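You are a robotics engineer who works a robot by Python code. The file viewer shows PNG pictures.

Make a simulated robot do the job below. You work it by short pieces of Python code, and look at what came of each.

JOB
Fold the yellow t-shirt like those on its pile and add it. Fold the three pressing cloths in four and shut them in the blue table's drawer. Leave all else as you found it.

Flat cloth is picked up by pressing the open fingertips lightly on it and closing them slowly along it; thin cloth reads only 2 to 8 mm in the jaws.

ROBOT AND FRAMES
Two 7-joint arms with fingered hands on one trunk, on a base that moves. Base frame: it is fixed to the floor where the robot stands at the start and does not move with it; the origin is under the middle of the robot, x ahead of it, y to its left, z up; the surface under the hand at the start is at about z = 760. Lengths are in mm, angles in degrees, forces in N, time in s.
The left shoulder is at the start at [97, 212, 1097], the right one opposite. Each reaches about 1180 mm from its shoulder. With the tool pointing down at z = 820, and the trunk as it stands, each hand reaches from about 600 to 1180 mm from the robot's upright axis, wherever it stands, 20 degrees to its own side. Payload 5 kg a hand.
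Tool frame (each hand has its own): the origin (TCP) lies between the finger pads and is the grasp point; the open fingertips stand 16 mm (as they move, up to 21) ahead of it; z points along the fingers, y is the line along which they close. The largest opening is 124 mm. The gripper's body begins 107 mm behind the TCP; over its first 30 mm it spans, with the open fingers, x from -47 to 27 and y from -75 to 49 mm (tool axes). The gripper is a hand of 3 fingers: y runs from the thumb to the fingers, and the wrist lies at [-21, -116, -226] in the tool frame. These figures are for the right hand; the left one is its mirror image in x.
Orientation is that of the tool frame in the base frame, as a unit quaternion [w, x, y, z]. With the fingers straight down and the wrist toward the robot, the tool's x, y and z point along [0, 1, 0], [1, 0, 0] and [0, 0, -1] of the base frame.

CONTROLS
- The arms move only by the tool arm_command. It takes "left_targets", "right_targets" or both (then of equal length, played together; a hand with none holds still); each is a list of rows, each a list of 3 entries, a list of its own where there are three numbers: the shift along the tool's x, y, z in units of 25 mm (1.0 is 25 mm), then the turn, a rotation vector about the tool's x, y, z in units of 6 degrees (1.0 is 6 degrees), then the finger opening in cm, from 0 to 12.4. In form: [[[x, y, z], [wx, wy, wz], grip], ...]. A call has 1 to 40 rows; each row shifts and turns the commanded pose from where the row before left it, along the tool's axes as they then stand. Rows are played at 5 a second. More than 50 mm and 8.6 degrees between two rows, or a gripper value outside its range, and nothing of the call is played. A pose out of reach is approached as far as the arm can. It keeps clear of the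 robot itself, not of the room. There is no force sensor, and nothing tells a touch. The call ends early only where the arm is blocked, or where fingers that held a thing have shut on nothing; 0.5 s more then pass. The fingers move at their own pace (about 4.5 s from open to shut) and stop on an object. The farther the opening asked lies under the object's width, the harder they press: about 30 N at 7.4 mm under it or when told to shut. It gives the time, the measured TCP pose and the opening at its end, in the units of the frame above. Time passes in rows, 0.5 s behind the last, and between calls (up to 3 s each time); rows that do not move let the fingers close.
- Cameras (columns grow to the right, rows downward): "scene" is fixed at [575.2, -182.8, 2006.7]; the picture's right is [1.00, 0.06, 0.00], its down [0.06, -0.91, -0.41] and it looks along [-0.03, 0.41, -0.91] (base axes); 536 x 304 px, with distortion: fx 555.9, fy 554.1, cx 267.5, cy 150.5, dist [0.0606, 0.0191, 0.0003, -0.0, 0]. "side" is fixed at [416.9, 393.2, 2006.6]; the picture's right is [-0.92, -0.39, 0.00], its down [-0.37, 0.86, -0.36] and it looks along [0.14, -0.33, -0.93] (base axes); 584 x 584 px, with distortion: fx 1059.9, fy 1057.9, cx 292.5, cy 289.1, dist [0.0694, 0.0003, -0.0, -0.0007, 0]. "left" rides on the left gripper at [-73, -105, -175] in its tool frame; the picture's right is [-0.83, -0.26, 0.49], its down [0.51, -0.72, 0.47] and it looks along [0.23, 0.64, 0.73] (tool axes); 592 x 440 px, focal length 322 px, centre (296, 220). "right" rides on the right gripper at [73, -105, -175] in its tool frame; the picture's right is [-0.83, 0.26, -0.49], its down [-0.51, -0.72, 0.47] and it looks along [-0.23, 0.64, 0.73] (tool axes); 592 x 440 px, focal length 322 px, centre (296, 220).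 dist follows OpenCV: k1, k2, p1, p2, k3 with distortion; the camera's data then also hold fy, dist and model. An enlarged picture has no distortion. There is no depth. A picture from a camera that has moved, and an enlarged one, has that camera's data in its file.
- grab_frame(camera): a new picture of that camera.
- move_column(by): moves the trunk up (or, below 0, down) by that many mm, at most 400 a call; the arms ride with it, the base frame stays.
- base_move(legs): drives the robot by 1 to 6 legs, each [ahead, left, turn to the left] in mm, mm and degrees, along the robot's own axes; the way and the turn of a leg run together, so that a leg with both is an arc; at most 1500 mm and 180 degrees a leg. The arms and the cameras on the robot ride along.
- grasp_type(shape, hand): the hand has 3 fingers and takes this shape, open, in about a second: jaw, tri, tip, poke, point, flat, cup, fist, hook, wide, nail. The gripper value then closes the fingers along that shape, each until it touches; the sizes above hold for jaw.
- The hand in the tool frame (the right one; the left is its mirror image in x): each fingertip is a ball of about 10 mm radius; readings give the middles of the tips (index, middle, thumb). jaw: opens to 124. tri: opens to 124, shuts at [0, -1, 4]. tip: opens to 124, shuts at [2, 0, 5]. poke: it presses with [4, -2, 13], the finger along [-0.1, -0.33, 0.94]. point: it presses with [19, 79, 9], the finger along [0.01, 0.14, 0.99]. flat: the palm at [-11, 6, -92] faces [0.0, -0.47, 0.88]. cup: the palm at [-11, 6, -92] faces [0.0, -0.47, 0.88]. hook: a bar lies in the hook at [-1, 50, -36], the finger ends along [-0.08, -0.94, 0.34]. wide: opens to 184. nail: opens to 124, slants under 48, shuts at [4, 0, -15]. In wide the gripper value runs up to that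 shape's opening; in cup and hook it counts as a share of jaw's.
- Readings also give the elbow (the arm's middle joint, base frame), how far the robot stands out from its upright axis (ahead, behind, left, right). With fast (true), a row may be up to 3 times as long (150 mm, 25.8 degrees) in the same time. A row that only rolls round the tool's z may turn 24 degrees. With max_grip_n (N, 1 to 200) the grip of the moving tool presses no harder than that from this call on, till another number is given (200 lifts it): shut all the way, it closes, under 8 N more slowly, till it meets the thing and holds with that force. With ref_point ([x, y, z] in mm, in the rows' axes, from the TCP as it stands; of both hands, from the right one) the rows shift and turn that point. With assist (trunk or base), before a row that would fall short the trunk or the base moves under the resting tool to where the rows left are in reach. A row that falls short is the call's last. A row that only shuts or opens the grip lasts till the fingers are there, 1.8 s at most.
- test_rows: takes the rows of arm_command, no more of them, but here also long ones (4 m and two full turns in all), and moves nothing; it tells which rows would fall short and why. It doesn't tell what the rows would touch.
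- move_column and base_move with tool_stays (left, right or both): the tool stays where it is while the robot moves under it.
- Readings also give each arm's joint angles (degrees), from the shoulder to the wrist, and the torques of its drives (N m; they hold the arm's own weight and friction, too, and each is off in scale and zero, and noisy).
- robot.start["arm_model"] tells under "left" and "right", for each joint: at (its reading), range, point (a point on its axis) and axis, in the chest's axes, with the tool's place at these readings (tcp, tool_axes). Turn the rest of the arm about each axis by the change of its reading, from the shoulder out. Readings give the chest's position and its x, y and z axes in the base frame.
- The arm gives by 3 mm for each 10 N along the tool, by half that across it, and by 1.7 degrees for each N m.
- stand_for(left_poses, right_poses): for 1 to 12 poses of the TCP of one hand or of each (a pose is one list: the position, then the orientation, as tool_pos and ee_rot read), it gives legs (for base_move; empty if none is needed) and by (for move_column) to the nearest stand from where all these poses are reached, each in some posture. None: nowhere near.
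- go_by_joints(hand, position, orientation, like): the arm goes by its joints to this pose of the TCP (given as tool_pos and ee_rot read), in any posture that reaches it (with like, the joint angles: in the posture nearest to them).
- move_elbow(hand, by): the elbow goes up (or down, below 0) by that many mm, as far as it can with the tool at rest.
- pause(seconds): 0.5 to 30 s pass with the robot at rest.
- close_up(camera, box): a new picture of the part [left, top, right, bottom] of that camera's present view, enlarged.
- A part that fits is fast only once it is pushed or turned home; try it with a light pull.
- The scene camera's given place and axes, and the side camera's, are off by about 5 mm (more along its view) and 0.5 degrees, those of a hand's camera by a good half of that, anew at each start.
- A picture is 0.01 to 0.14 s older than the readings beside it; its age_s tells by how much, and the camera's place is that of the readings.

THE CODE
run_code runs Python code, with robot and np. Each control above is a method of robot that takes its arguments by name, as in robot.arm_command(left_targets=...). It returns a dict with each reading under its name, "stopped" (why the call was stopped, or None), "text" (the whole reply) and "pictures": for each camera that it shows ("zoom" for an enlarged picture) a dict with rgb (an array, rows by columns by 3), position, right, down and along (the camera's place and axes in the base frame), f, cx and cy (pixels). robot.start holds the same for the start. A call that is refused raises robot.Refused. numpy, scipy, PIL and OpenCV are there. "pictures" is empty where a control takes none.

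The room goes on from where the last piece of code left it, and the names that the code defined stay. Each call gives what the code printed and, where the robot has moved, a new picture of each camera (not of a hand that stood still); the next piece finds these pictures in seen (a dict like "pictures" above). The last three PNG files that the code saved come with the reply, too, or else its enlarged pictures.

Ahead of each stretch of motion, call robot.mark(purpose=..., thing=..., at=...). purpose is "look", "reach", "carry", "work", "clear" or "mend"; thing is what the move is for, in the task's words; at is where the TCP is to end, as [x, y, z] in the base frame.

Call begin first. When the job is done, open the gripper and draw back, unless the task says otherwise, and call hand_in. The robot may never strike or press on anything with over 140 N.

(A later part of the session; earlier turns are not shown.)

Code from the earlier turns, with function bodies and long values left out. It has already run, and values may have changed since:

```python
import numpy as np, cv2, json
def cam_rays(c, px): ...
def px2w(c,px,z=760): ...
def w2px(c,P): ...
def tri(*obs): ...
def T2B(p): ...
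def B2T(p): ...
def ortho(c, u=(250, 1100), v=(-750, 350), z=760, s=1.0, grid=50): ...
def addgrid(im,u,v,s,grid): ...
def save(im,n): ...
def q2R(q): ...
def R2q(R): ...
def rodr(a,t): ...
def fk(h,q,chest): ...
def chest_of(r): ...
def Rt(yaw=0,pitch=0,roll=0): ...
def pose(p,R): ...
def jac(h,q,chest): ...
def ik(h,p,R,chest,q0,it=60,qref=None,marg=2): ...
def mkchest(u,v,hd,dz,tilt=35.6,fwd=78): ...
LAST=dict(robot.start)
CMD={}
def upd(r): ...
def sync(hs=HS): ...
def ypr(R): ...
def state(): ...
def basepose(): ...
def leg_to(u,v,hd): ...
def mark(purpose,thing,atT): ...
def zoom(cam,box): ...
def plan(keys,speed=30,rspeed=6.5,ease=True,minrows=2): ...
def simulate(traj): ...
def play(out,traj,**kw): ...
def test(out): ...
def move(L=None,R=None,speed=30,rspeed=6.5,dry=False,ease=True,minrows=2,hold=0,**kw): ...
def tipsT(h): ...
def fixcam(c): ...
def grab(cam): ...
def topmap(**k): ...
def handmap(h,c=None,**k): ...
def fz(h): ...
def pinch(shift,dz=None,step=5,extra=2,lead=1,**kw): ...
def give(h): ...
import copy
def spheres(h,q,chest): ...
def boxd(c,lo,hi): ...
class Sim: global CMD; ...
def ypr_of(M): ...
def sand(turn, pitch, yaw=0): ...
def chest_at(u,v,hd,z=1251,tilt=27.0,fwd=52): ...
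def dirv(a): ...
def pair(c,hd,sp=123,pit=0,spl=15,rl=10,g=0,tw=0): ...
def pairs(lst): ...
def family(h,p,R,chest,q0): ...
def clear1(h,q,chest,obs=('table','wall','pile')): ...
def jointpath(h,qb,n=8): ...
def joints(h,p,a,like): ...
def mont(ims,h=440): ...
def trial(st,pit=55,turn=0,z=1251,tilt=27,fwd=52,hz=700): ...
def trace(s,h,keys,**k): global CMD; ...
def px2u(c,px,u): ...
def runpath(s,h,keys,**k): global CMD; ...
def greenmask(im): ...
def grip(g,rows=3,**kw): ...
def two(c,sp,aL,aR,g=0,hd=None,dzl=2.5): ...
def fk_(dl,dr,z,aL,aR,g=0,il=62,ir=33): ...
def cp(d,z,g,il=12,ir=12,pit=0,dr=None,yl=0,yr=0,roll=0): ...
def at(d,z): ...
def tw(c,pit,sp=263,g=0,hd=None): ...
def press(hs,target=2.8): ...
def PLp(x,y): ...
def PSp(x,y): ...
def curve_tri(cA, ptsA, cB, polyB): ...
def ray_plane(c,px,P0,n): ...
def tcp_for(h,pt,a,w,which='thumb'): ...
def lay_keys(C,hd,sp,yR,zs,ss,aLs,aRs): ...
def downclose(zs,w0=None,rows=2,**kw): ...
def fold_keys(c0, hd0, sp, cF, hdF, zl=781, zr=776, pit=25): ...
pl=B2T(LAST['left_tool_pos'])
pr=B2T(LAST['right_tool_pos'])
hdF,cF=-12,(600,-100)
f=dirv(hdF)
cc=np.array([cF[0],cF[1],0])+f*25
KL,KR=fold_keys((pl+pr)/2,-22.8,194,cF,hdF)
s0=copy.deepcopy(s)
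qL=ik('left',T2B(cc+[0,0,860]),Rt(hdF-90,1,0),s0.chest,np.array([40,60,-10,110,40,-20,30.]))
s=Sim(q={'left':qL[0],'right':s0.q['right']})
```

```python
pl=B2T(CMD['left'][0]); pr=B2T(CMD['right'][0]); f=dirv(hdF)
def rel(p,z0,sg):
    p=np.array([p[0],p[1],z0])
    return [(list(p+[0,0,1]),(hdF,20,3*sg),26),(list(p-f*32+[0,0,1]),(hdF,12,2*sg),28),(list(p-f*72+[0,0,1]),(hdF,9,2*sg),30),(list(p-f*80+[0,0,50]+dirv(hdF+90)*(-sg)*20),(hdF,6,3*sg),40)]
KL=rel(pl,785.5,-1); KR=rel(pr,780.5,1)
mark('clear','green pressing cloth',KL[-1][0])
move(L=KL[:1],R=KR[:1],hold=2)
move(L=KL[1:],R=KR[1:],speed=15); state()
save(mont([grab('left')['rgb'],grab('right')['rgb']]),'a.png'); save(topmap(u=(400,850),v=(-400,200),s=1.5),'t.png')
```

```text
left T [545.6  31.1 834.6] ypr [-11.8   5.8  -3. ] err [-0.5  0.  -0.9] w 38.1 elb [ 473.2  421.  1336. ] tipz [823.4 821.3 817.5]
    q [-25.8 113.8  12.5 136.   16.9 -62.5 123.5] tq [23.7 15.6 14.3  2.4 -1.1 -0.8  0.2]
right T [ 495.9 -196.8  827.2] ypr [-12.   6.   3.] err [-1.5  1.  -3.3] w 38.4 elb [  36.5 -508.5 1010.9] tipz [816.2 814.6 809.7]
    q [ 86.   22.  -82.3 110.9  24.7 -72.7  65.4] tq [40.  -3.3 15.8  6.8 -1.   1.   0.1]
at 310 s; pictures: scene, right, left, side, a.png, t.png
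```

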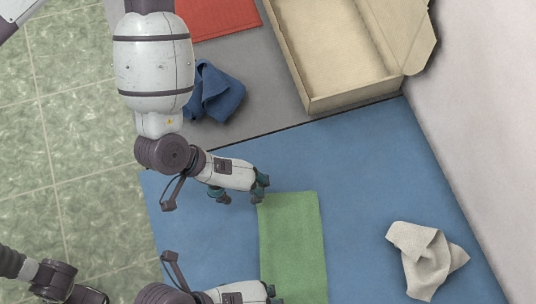

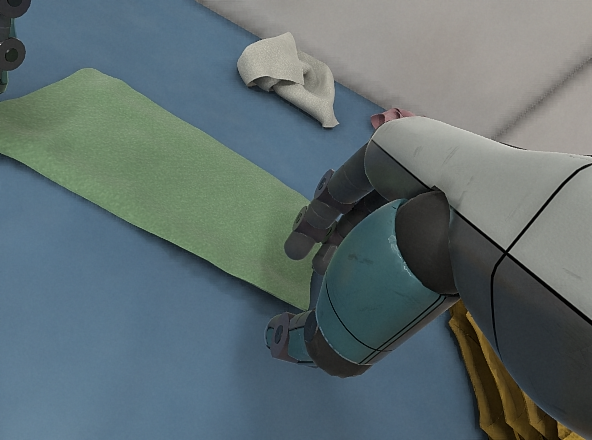

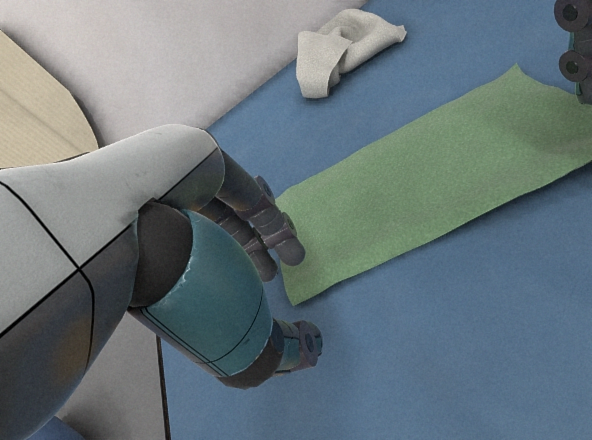

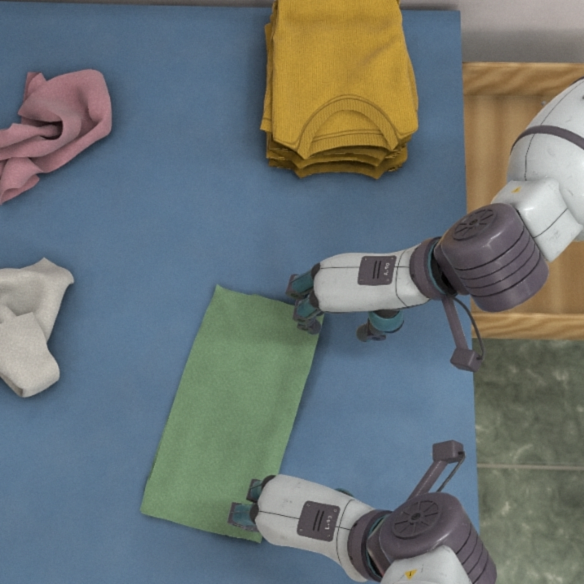

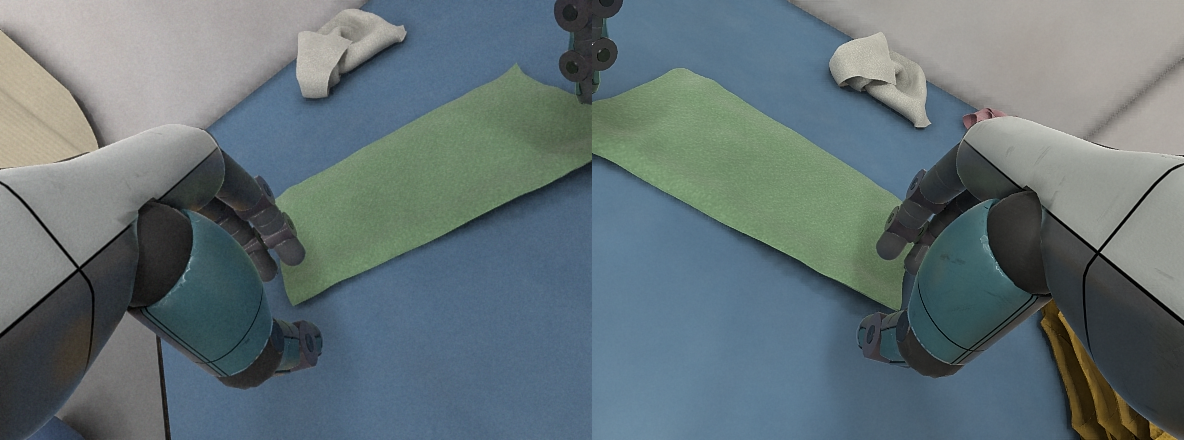

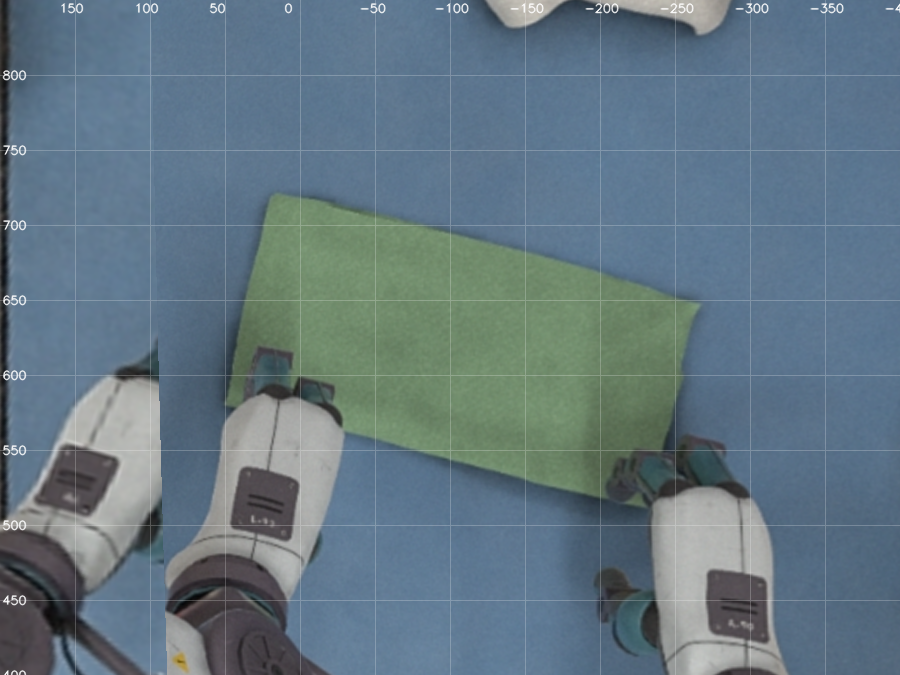

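```python
z1=zoom('side',[120,270,330,420]); z2=zoom('side',[120,410,300,560]); z3=zoom('scene',[245,180,345,240]); z4=zoom('left',[430,40,592,160])
save(mont([z1['rgb'],z2['rgb']],650),'a.png'); save(mont([z3['rgb'],z4['rgb']],480),'b.png')
```

```text
at 310 s; pictures: a.png, b.png
```

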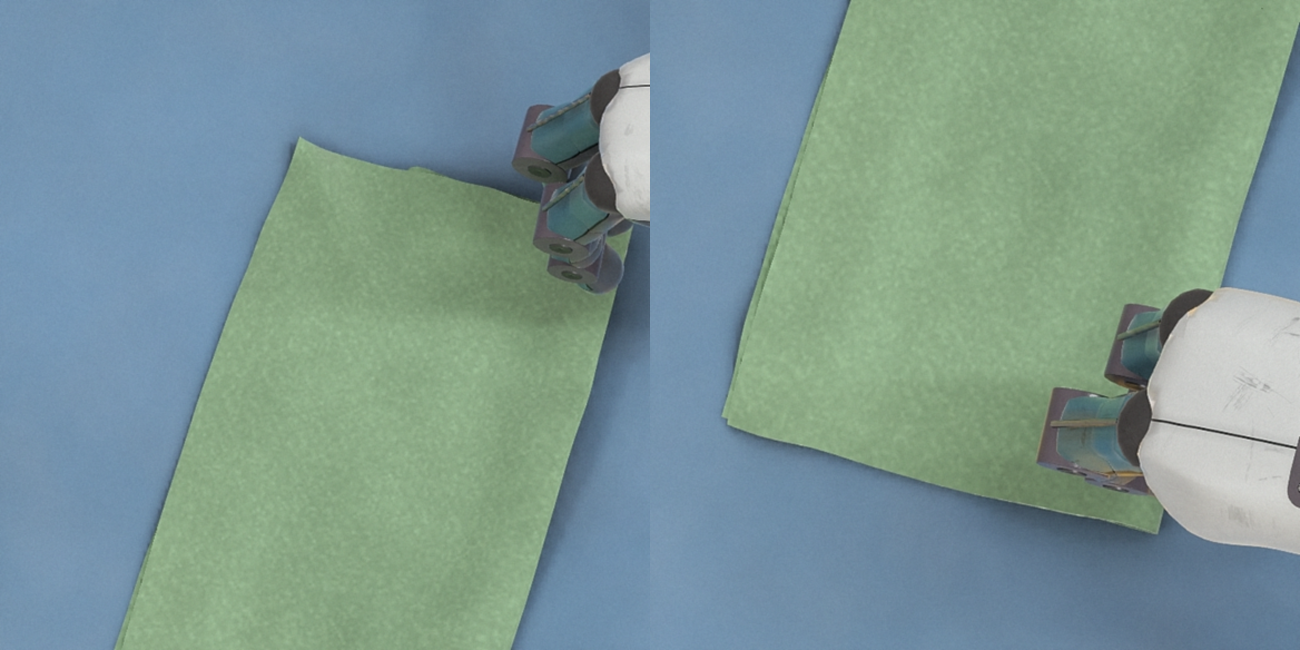

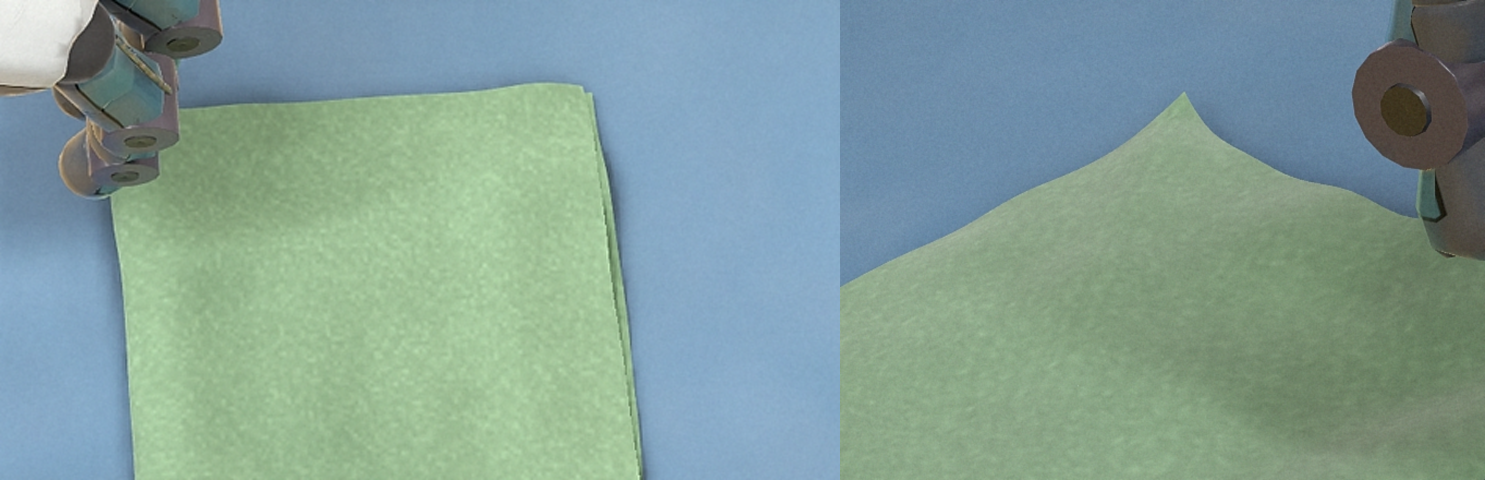

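```python
cc=np.array([614.3,-108.3,0]); yS=-104
s=Sim(); KRp=[((560,-270,960),(-5,10,5),45),((740,-400,1150),(10,20,10),56)]; KLp=[((570,35,890),(-25,5,-3),60),((610,10,930),(-45,3,-3),90)]
s.move(L=KLp,R=KRp)
for like in ([75,64,-54,99,96,-59,-42],[55,80,-30,105,70,-30,-10],[30,85,-10,105,50,-15,10]):
    qL,e,pts=ik('left',T2B(cc+[0,0,880]),Rt(yS,1,0),s.chest,np.array(like,float)); print(qL,e,B2T(pts[3]))
    for t in np.linspace(0,1,6):
        q=s.q['left']*(1-t)+qL*t; p_,R_,pts=fk('left',q,s.chest); print('   ',B2T(p_).round(),np.round(ypr(R_)),B2T(pts[3]).round())
```

```text
 17 rows | 
     left err 0.3 lim (np.float64(8.0), 4) q [  0. 125.  -7. 125.  28. -17.  95.] elb [ 427.  407. 1467.]
     right err 0.0 lim (np.float64(33.0), 4) q [109.  13. -64.  62.  82. -51.  -0.] elb [ 140. -499. 1195.]
[ 75.8  64.  -53.9 101.2  97.2 -61.1 -41.4] 0.0010167512652790795 [ 470.8  401.4 1103.3]
    [610.  10. 930.] [-45.   3.  -3.] [ 427.  407. 1467.]
    [689.  99. 943.] [-39.   6.   6.] [ 390.  498. 1407.]
    [709. 145. 911.] [-40.   2.   8.] [ 374.  545. 1316.]
    [694. 115. 867.] [-52.  -4.   5.] [ 386.  542. 1219.]
    [661.  19. 850.] [-74.  -5.   0.] [ 422.  490. 1141.]
    [ 614. -108.  880.] [-104.    1.    0.] [ 471.  401. 1103.]
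[ 67.5  60.5 -41.8 101.2  92.8 -66.7 -40.8] 0.0011317375376843522 [ 459.6  393.9 1064.9]
    [610.  10. 930.] [-45.   3.  -3.] [ 427.  407. 1467.]
    [691.  90. 943.] [-39.   7.   6.] [ 394.  497. 1401.]
    [715. 134. 915.] [-40.   3.   9.] [ 379.  542. 1305.]
    [700. 109. 872.] [-51.  -4.   7.] [ 387.  538. 1203.]
    [665.  19. 853.] [-74.  -6.   1.] [ 417.  486. 1116.]
    [ 614. -108.  880.] [-104.    1.    0.] [ 460.  394. 1065.]
[ 64.8  58.9 -37.6 101.2  91.  -69.  -40.7] 0.14288921794297538 [ 454.8  389.6 1049.9]
    [610.  10. 930.] [-45.   3.  -3.] [ 427.  407. 1467.]
    [692.  87. 944.] [-39.   7.   6.] [ 396.  496. 1398.]
    [717. 131. 916.] [-40.   3.  10.] [ 381.  542. 1300.]
    [702. 107. 874.] [-51.  -4.   7.] [ 388.  537. 1195.]
    [666.  18. 854.] [-73.  -6.   1.] [ 415.  484. 1106.]
    [ 614. -108.  880.] [-104.    1.    0.] [ 455.  390. 1050.]
at 310 s; pictures: none, as the robot has not moved
```

```python
mark('reach','green pressing cloth',cc+[0,0,880])
move(L=KLp,R=KRp,speed=38)
r=joints('left',cc+[0,0,880],(yS,1,0),[76,64,-54,101,97,-61,-41]); state()
save(handmap('left',half=220,s=1.6,z=764),'a.png')
```

```text
left T [ 614.3 -108.4  880.2] ypr [-104.     0.9   -0.1] err [ 0.  -0.1  0.2] w 89.4 elb [ 469.3  400.8 1098.1] tipz [865.9 866.  865.8]
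    q [ 74.7  63.7 -52.1 101.4  96.5 -62.  -41.1] tq [32.  17.  21.   4.7  0.7  1.   0.2]
right T [ 739.1 -399.6 1146.8] ypr [ 9.9 19.8  9.9] err [-0.9  0.4 -3.2] w 54.6 elb [ 140.4 -499.3 1191.1] tipz [1146.4 1141.8 1120.2]
    q [109.   13.  -63.3  62.   80.9 -51.1   0.3] tq [55.5 -1.1 14.9  4.7  0.6  2.   0.1]
at 318 s; pictures: scene, right, left, side, a.png
```

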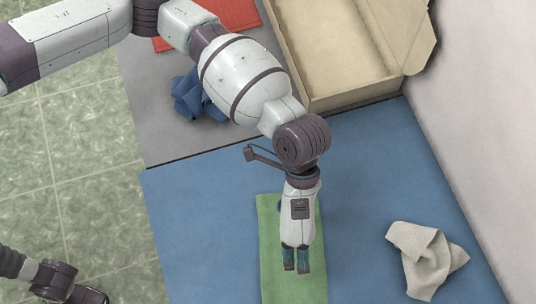

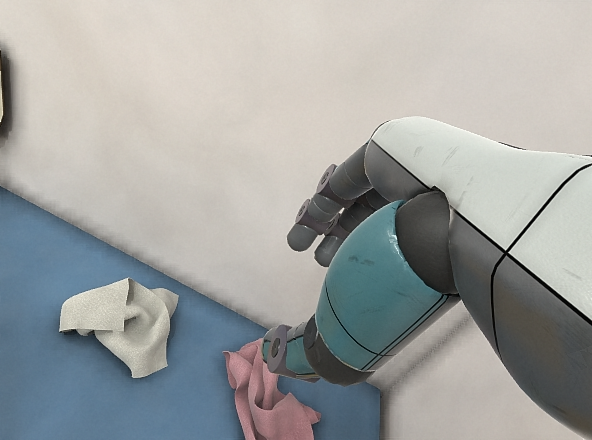

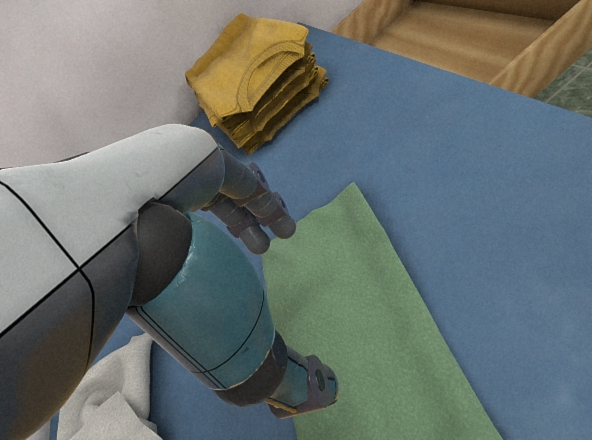

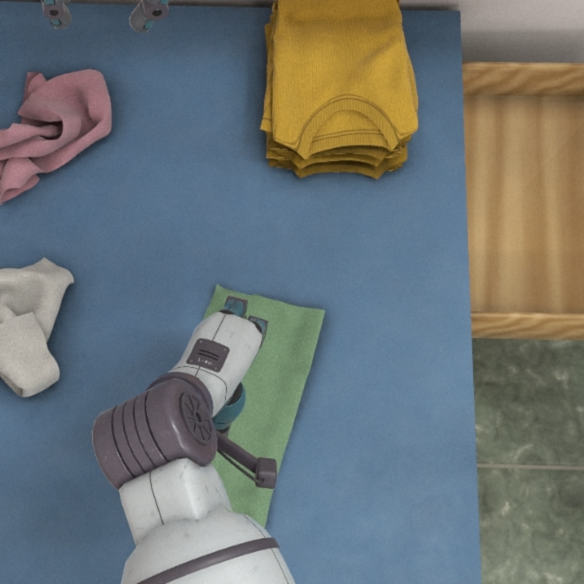

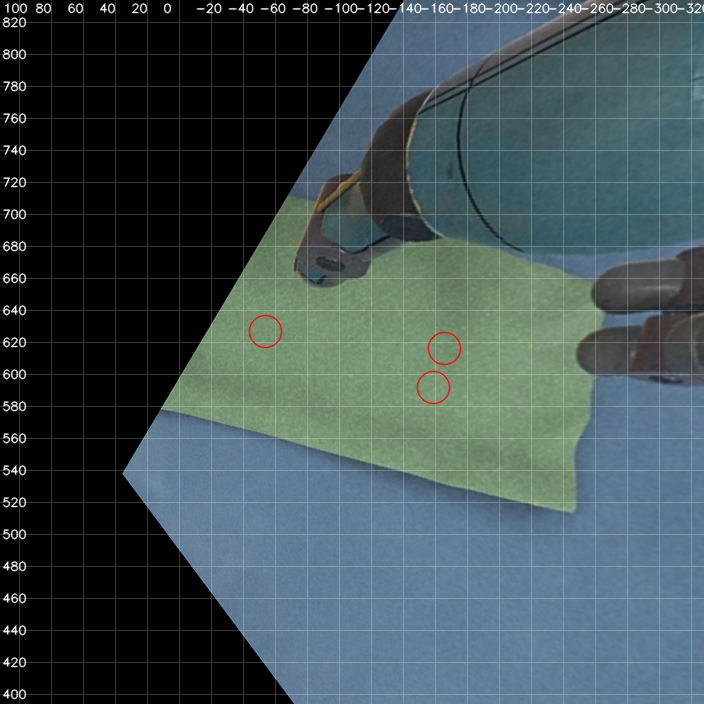

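```python
c=fixcam(grab('side')); print(B2T(px2w(c,[(325,310),(216,285),(141,513),(261,543)],768)))
cc=np.array([615,-110,0.])
mark('reach','green pressing cloth',cc+[0,0,778])
move(L=[(list(cc+[0,0,800]),(yS,1,0),90),(list(cc+[0,0,779]),(yS,1,0),90)],speed=[25,10])
press(['left'],3.0); state(); print(LAST['left_fingertips'])
save(handmap('left',half=180,s=1.6,z=764),'a.png')
```

```text
[[ 510.5 -233.7  768. ]
 [ 647.6 -263.4  768. ]
 [ 718.7   21.1  768. ]
 [ 579.2   51.5  768. ]]
  give {'left': 0.2}
  give {'left': 2.3}
left T [ 615.1 -110.4  777.5] ypr [-103.9    0.8    0.2] err [ 0.1 -0.4  2.3] w 89.4 elb [ 460.2  388.4 1059.9] tipz [763.  763.2 763.2]
    q [ 68.7  60.3 -54.5  95.8  94.2 -55.4 -47. ] tq [29.2 18.1 17.2  5.6  0.3  0.5  0.1]
right T [ 738.3 -399.3 1147.7] ypr [ 9.9 19.9 10. ] err [-1.7  0.7 -2.3] w 54.6 elb [ 139.4 -498.8 1190.9] tipz [1147.3 1142.7 1121. ]
    q [108.9  13.  -63.3  62.   80.9 -51.    0.2] tq [55.3 -1.5 15.4  5.1  0.5  2.   0.2]
[[-9.3, 54.5, 5.2], [15.5, 54.9, 5.1], [-1.1, -56.1, 3.5]]
at 320 s; pictures: scene, left, side, a.png
```

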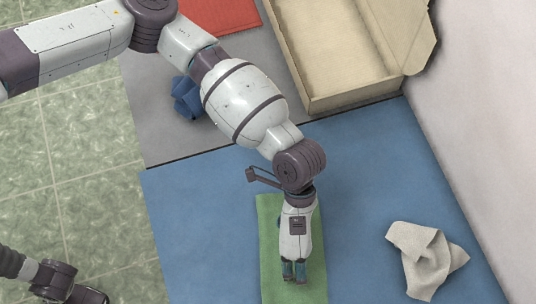

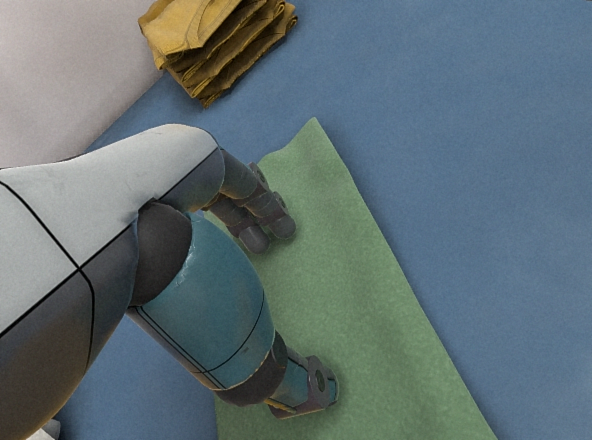

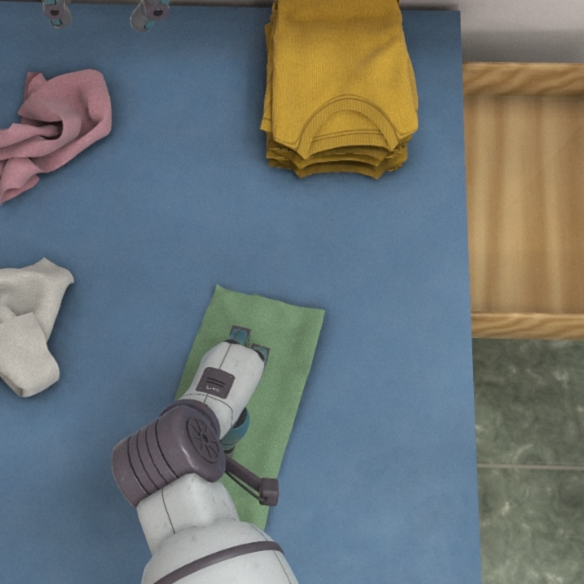

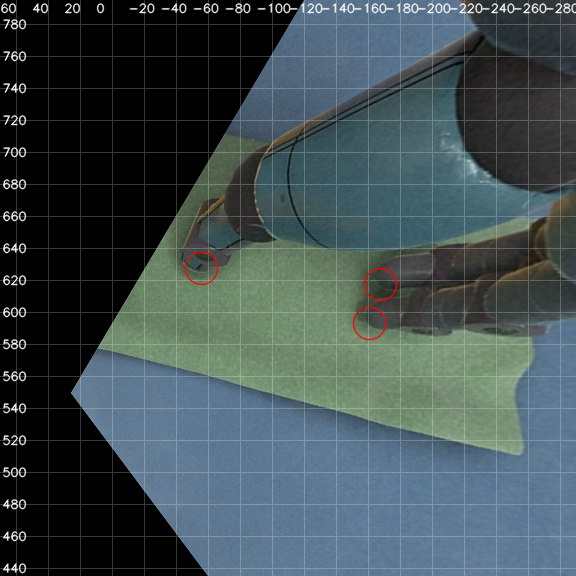

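```python
mark('work','green pressing cloth',cc+[0,0,776])
r=downclose({'left':774.6},rows=3,max_grip_n=26)
state(); print(LAST['left_fingertips'])
save(mont([grab('left')['rgb'],zoom('side',[130,300,350,520])['rgb'],zoom('scene',[240,190,350,304])['rgb'][:,100:440]],500),'a.png')
```

```text
left T [ 614.9 -110.4  778.5] ypr [-103.9    0.9    0.2] err [-0.1 -0.4  3.9] w 0.0 elb [ 460.5  389.4 1061.1] tipz [764.3 764.4 765.9]
    q [ 68.7  60.4 -54.5  95.9  94.2 -55.4 -46.9] tq [27.9 17.4 16.4  4.4  0.1  0.5  0.1]
right T [ 738.3 -399.2 1147.8] ypr [ 9.9 19.9 10. ] err [-1.7  0.8 -2.2] w 54.6 elb [ 139.4 -498.8 1190.9] tipz [1147.4 1142.8 1121.1]
    q [108.9  13.  -63.3  62.   80.9 -51.    0.2] tq [56.1 -1.4 14.7  4.7  0.5  1.9  0.1]
[[-8.9, 2.0, 4.2], [16.6, 1.4, 4.2], [-1.0, -20.5, 2.3]]
at 326 s; pictures: scene, left, side, a.png
```

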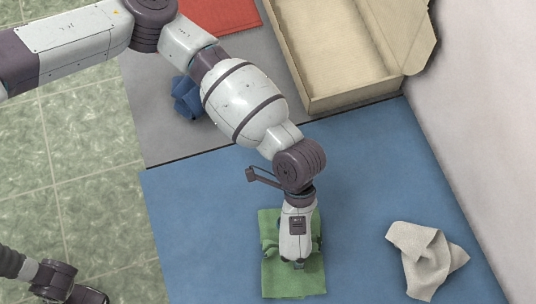

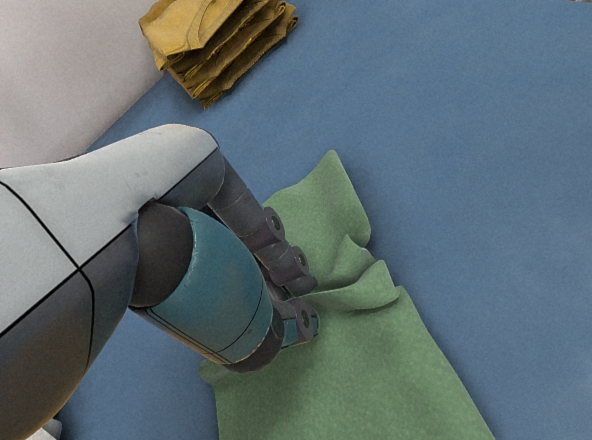

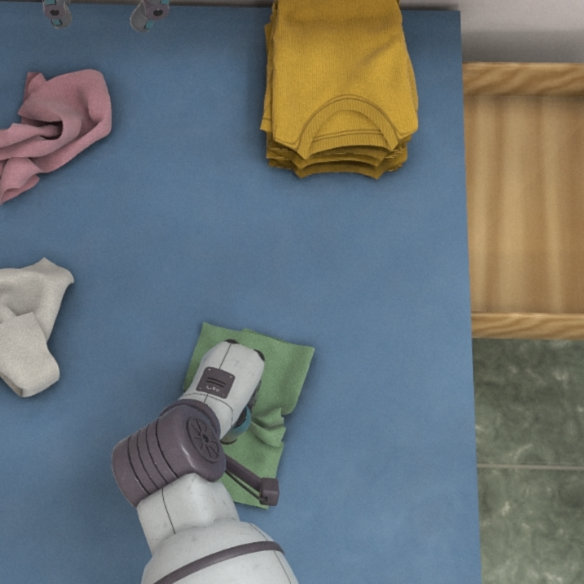

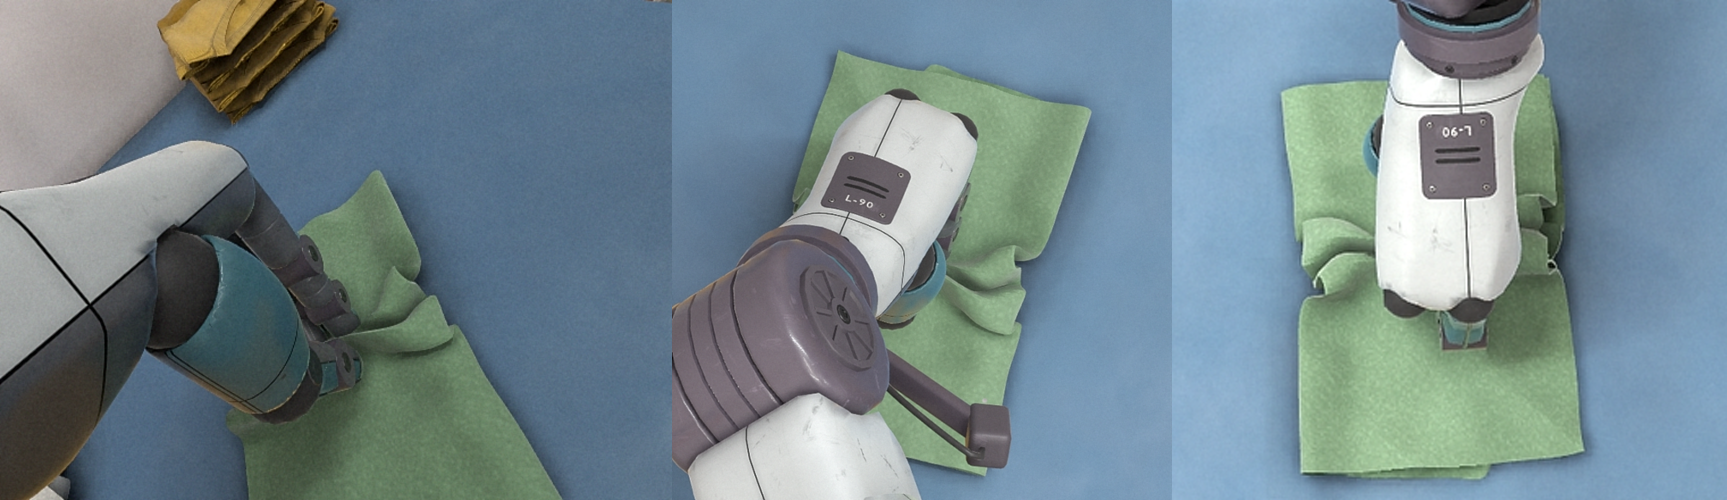

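```python
c=fixcam(grab('side')); print(B2T(px2w(c,[(314,347),(203,322),(268,508)],768)))
mark('carry','green pressing cloth',(600,-125,930))
move(L=[(list(cc+[0,0,810]),(yS,1,0),0),((605,-120,930),(yS+2,2,0),0)],speed=[10,22]); state(); print(LAST['left_fingertips'])
save(mont([zoom('left',[180,170,480,440])['rgb'],zoom('side',[130,280,350,500])['rgb'],zoom('scene',[240,190,350,304])['rgb'][:,100:440]],500),'a.png')
```

```text
[[ 523.3 -185.1  768. ]
 [ 661.1 -213.9  768. ]
 [ 572.6   11.9  768. ]]
left T [ 604.8 -120.2  930. ] ypr [-102.2    1.8   -0.2] err [-0.2 -0.2  0. ] w 0.0 elb [ 474.2  398.9 1108.9] tipz [915.9 915.  915. ]
    q [ 77.2  63.9 -50.2 104.3  96.2 -64.1 -35.2] tq [33.7 16.1 20.1  4.   0.7  1.   0.2]
right T [ 738.8 -399.5 1147. ] ypr [ 9.9 19.8  9.9] err [-1.2  0.5 -3. ] w 54.6 elb [ 139.4 -498.8 1190.9] tipz [1146.6 1142.  1120.4]
    q [108.9  13.  -63.3  62.   80.9 -51.    0.3] tq [55.8 -0.9 14.9  4.4  0.4  2.   0.2]
[[-8.9, 2.0, 4.2], [14.2, 2.0, 5.0], [-0.5, -19.2, 4.4]]
at 329 s; pictures: scene, left, side, a.png
```

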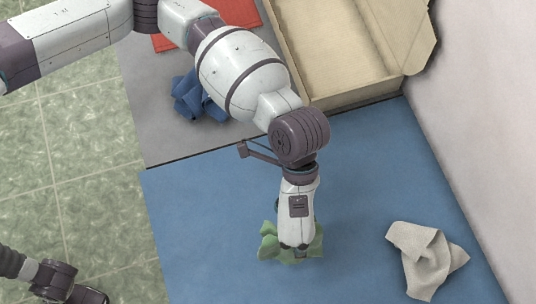

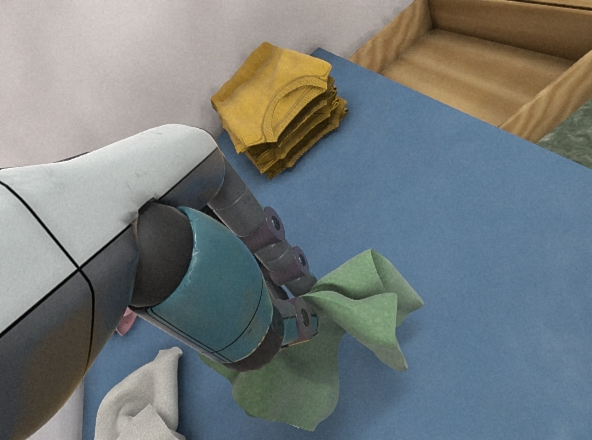

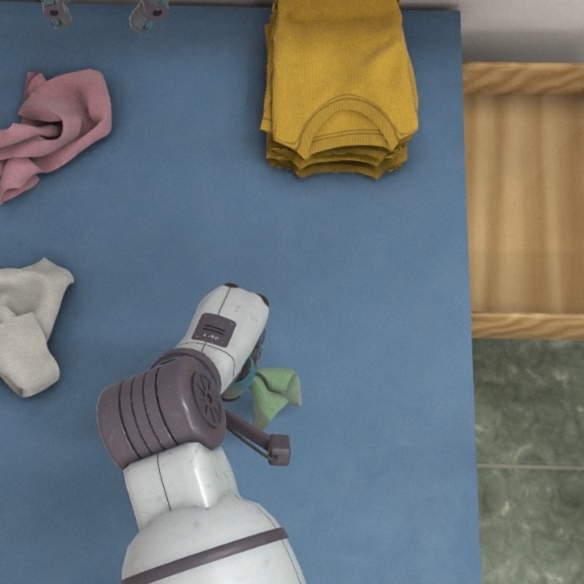

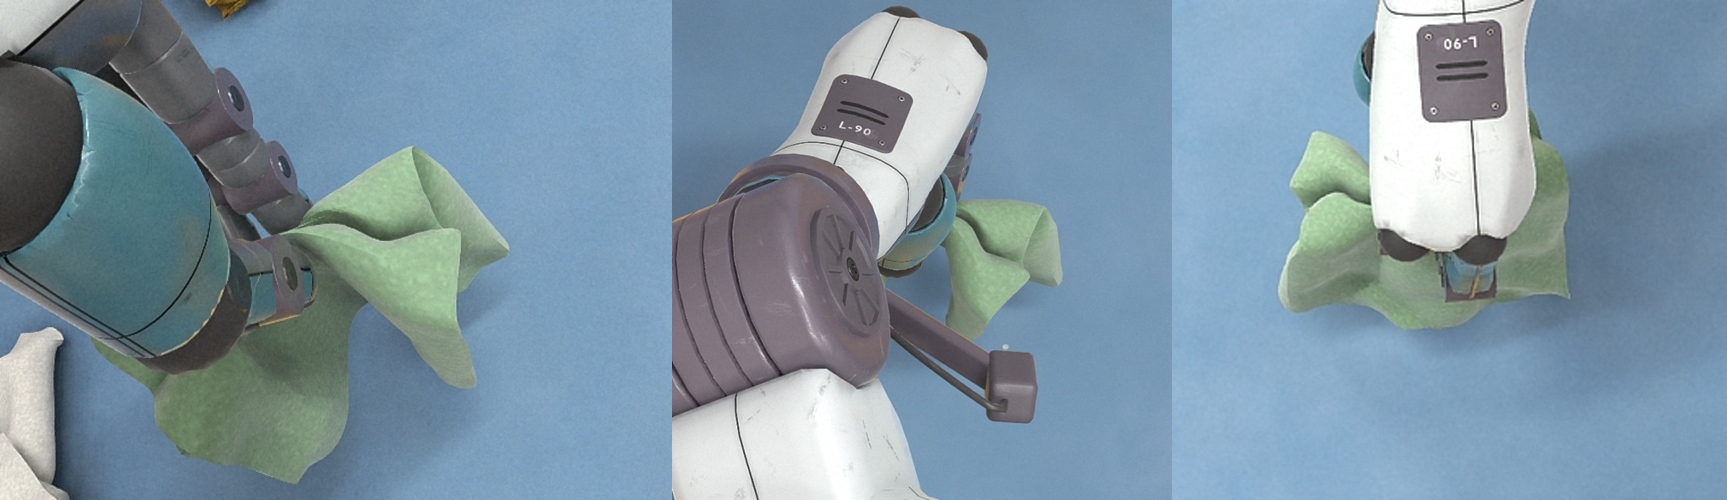

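```python
zl=zoom('left',[190,220,450,440]); zc=fixcam(zoom('scene',[245,205,345,275])); zs=fixcam(zoom('side',[210,330,330,450]))
save(mont([zl['rgb'],zc['rgb']],560),'a.png'); save(zs['rgb'],'b.png')
for z_ in (815,835):
    save(mont([ortho(zl,u=(500,720),v=(-220,0),z=z_,s=2.4,grid=20),ortho(zc,u=(500,720),v=(-220,0),z=z_,s=2.4,grid=20),ortho(zs,u=(500,720),v=(-220,0),z=z_,s=2.4,grid=20)],528),'c.png')
```

```text
at 330 s; pictures: a.png, b.png, c.png
```

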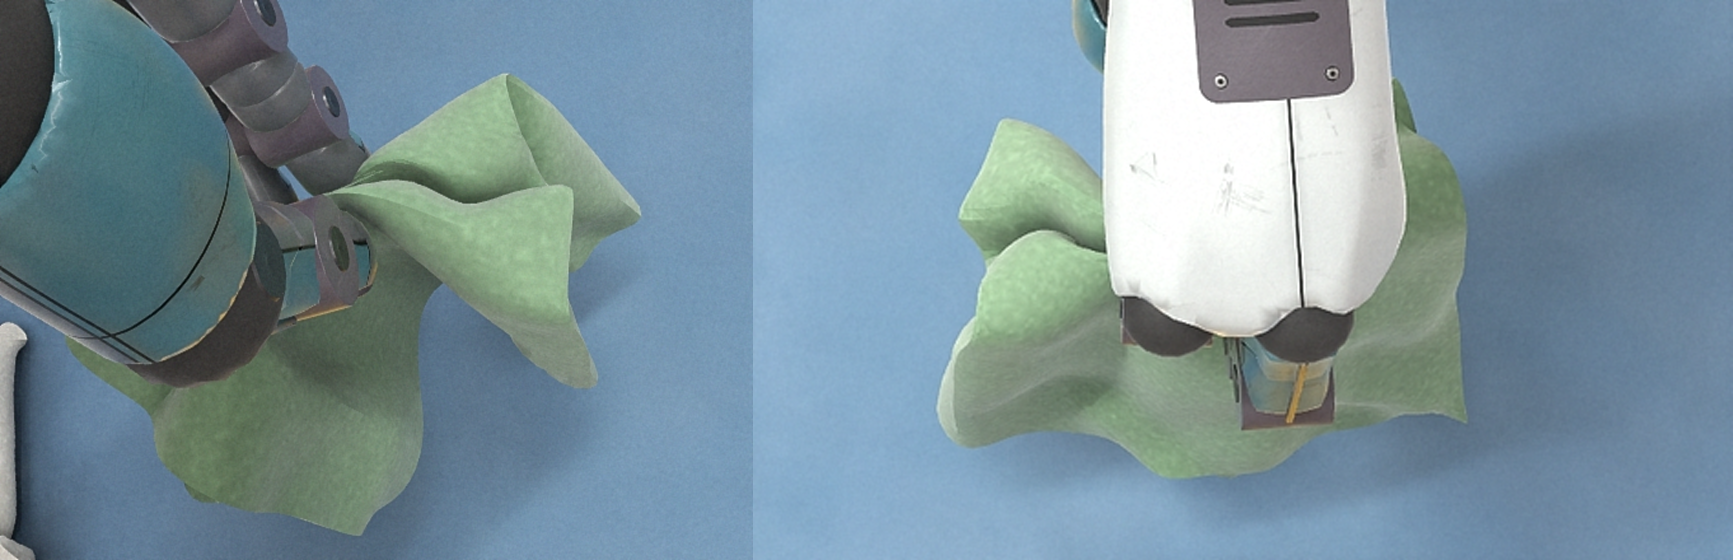

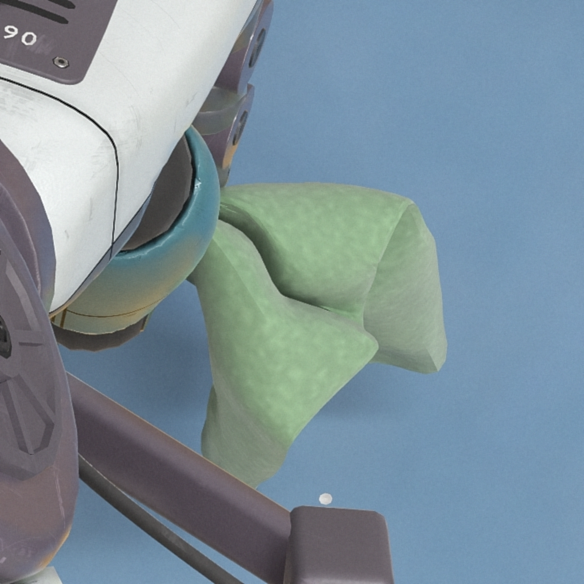

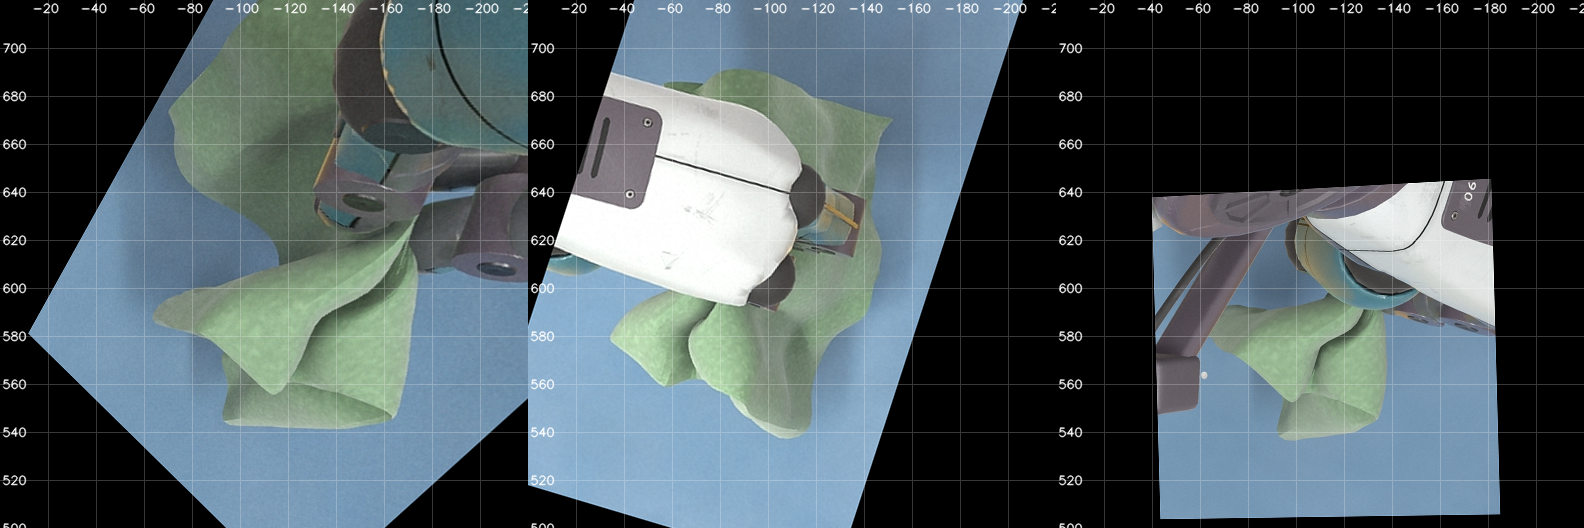

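```python
yS=-95; f=dirv(yS); cE=np.array([590,-70,0.])
K=[(list(cE+f*150+[0,0,905]),(yS,3,0),0),(list(cE+f*150+[0,0,880]),(yS,4,0),0),(list(cE+f*105+[0,0,850]),(yS,9,0),0),(list(cE+f*55+[0,0,815]),(yS,16,0),0),(list(cE+f*20+[0,0,793]),(yS,22,0),0),(list(cE+[0,0,786]),(yS,25,0),0)]
s=Sim(); s.move(L=K,speed=18)
mark('work','green pressing cloth',K[-1][0])
move(L=K,speed=[28,16,16,16,16,14]); state()
save(mont([zoom('left',[200,120,520,400])['rgb'],zoom('side',[160,300,360,500])['rgb']],560),'a.png')
```

```text
19 rows | 
     left err 0.3 lim (np.float64(38.0), 5) q [ 43.  69. -37. 101. 126. -34. -73.] elb [ 396.  484. 1064.]
left T [589.8 -69.6 786.2] ypr [-94.9  25.1  -0.1] err [-0.2  0.4  0.2] w 0.0 elb [ 394.   484.7 1062.1] tipz [773.3 772.5 766.2]
    q [ 42.4  68.6 -36.1 101.3 125.9 -34.5 -73. ] tq [23.3 25.6 19.   5.3  0.8  0.3  0.2]
right T [ 738.7 -399.6 1147. ] ypr [ 9.9 19.8  9.9] err [-1.3  0.4 -3. ] w 54.6 elb [ 139.4 -498.8 1190.9] tipz [1146.6 1142.  1120.4]
    q [108.9  13.  -63.3  62.   80.9 -51.1   0.3] tq [56.9 -1.2 15.5  4.8  0.4  1.9  0.2]
at 334 s; pictures: scene, left, side, a.png
```

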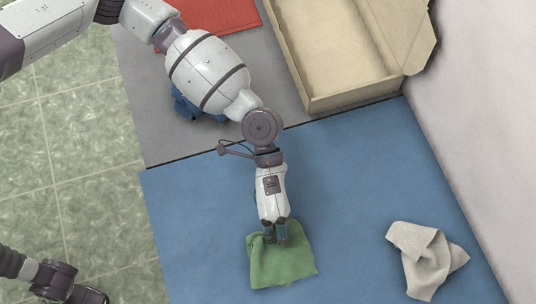

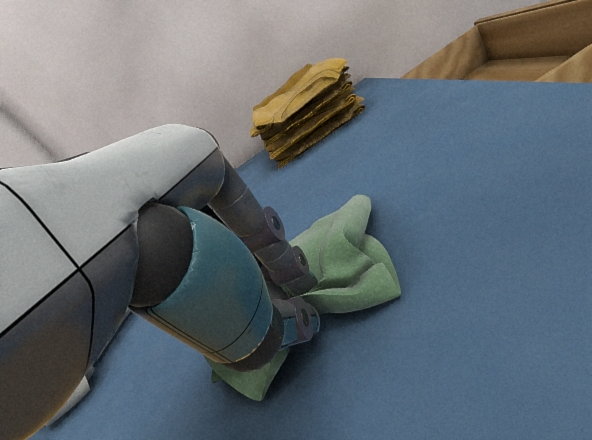

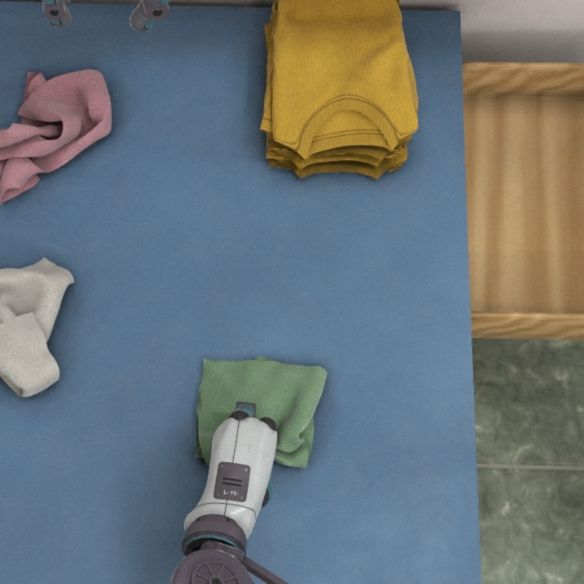

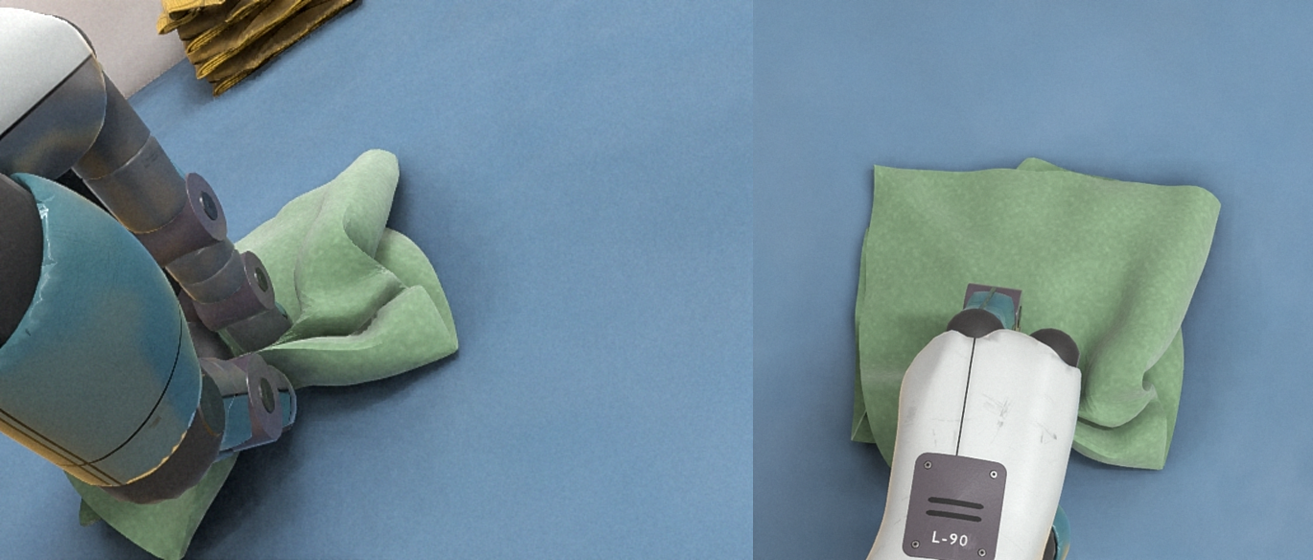

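```python
p=np.array([cE[0],cE[1],786.5])
mark('clear','green pressing cloth',p-f*90+[0,0,70])
move(L=[(list(p+[0,0,1]),(yS,20,0),30)],hold=2)
move(L=[(list(p-f*30+[0,0,1]),(yS,12,0),30),(list(p-f*70+[0,0,1]),(yS,9,0),32),(list(p-f*90+[0,0,70]),(yS,6,0),45)],speed=15); state()
save(mont([zoom('left',[200,120,520,400])['rgb'],zoom('side',[160,320,360,520])['rgb']],560),'a.png'); save(zoom('scene',[230,205,340,304])['rgb'],'b.png')
```

```text
left T [597.5  19.8 855.9] ypr [-95.1   6.2   0.1] err [-0.4  0.1 -0.6] w 42.9 elb [ 400.9  520.7 1172.9] tipz [844.1 843.8 838.5]
    q [ 53.4  82.1 -42.9 109.4 109.8 -43.7 -49.5] tq [21.4 26.5 20.   3.6  0.7  0.8  0.2]
right T [ 738.9 -399.6 1146.8] ypr [ 9.9 19.8  9.9] err [-1.1  0.4 -3.2] w 54.6 elb [ 139.4 -498.8 1190.9] tipz [1146.4 1141.8 1120.2]
    q [108.8  13.  -63.3  62.   80.9 -51.    0.2] tq [56.8 -0.4 15.2  4.8  0.4  1.9  0.3]
at 338 s; pictures: scene, left, side, a.png, b.png
```

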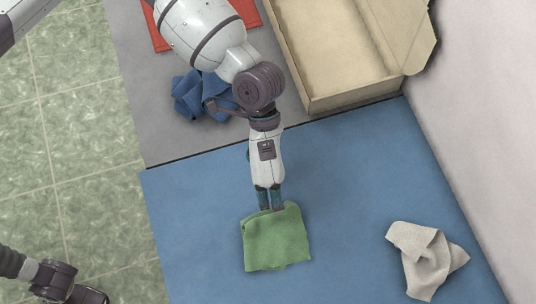

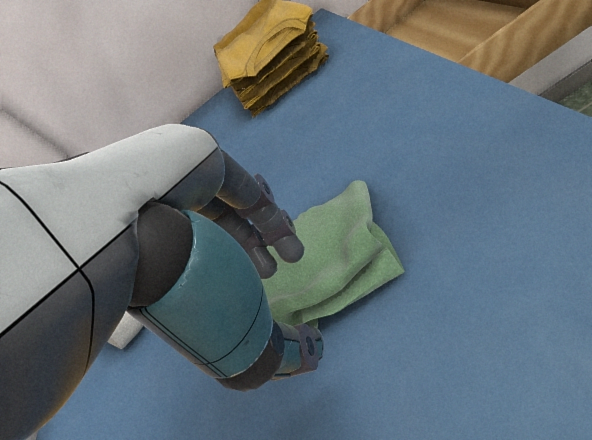

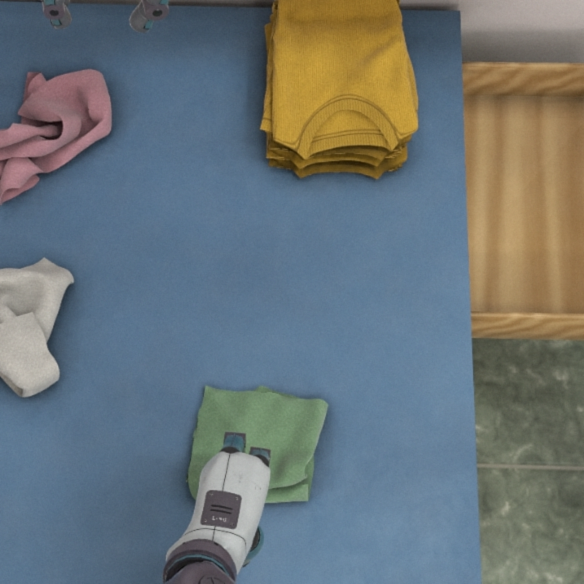

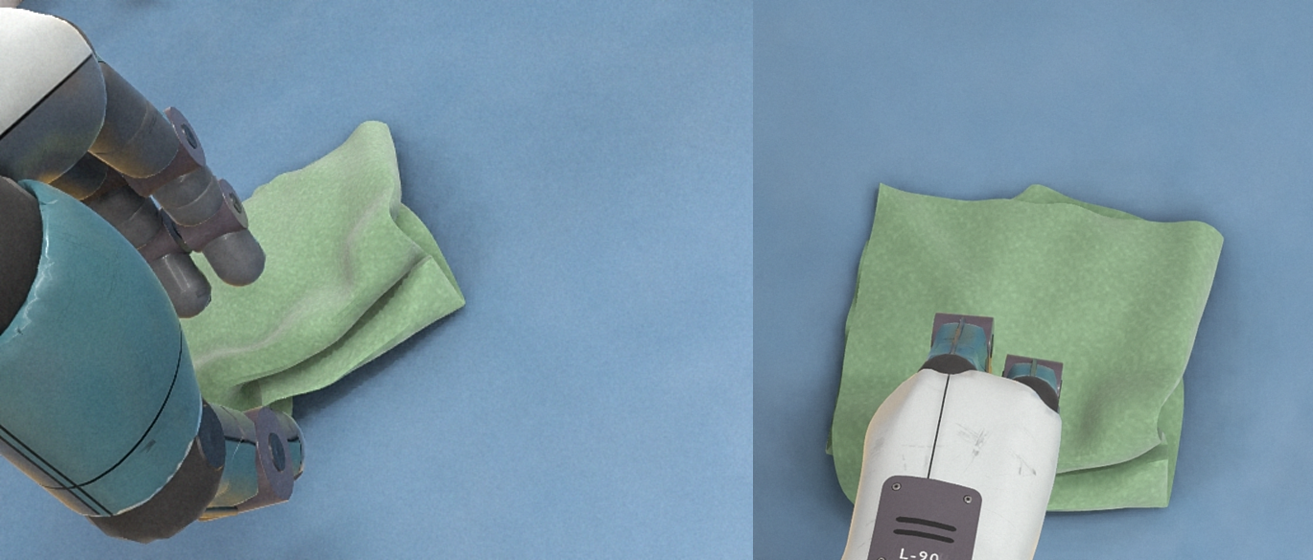

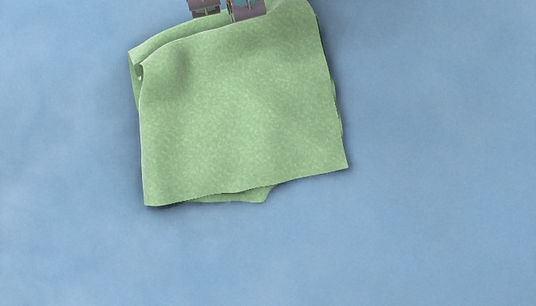

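```python
zs=fixcam(zoom('side',[180,365,350,535])); zc=fixcam(zoom('scene',[232,195,332,285])); zl=zoom('left',[260,150,440,330])
save(zs['rgb'],'a.png'); save(cv2.resize(zc['rgb'],None,fx=2,fy=2,interpolation=cv2.INTER_CUBIC),'b.png'); save(zl['rgb'],'c.png')
```

```text
at 338 s; pictures: a.png, b.png, c.png
```

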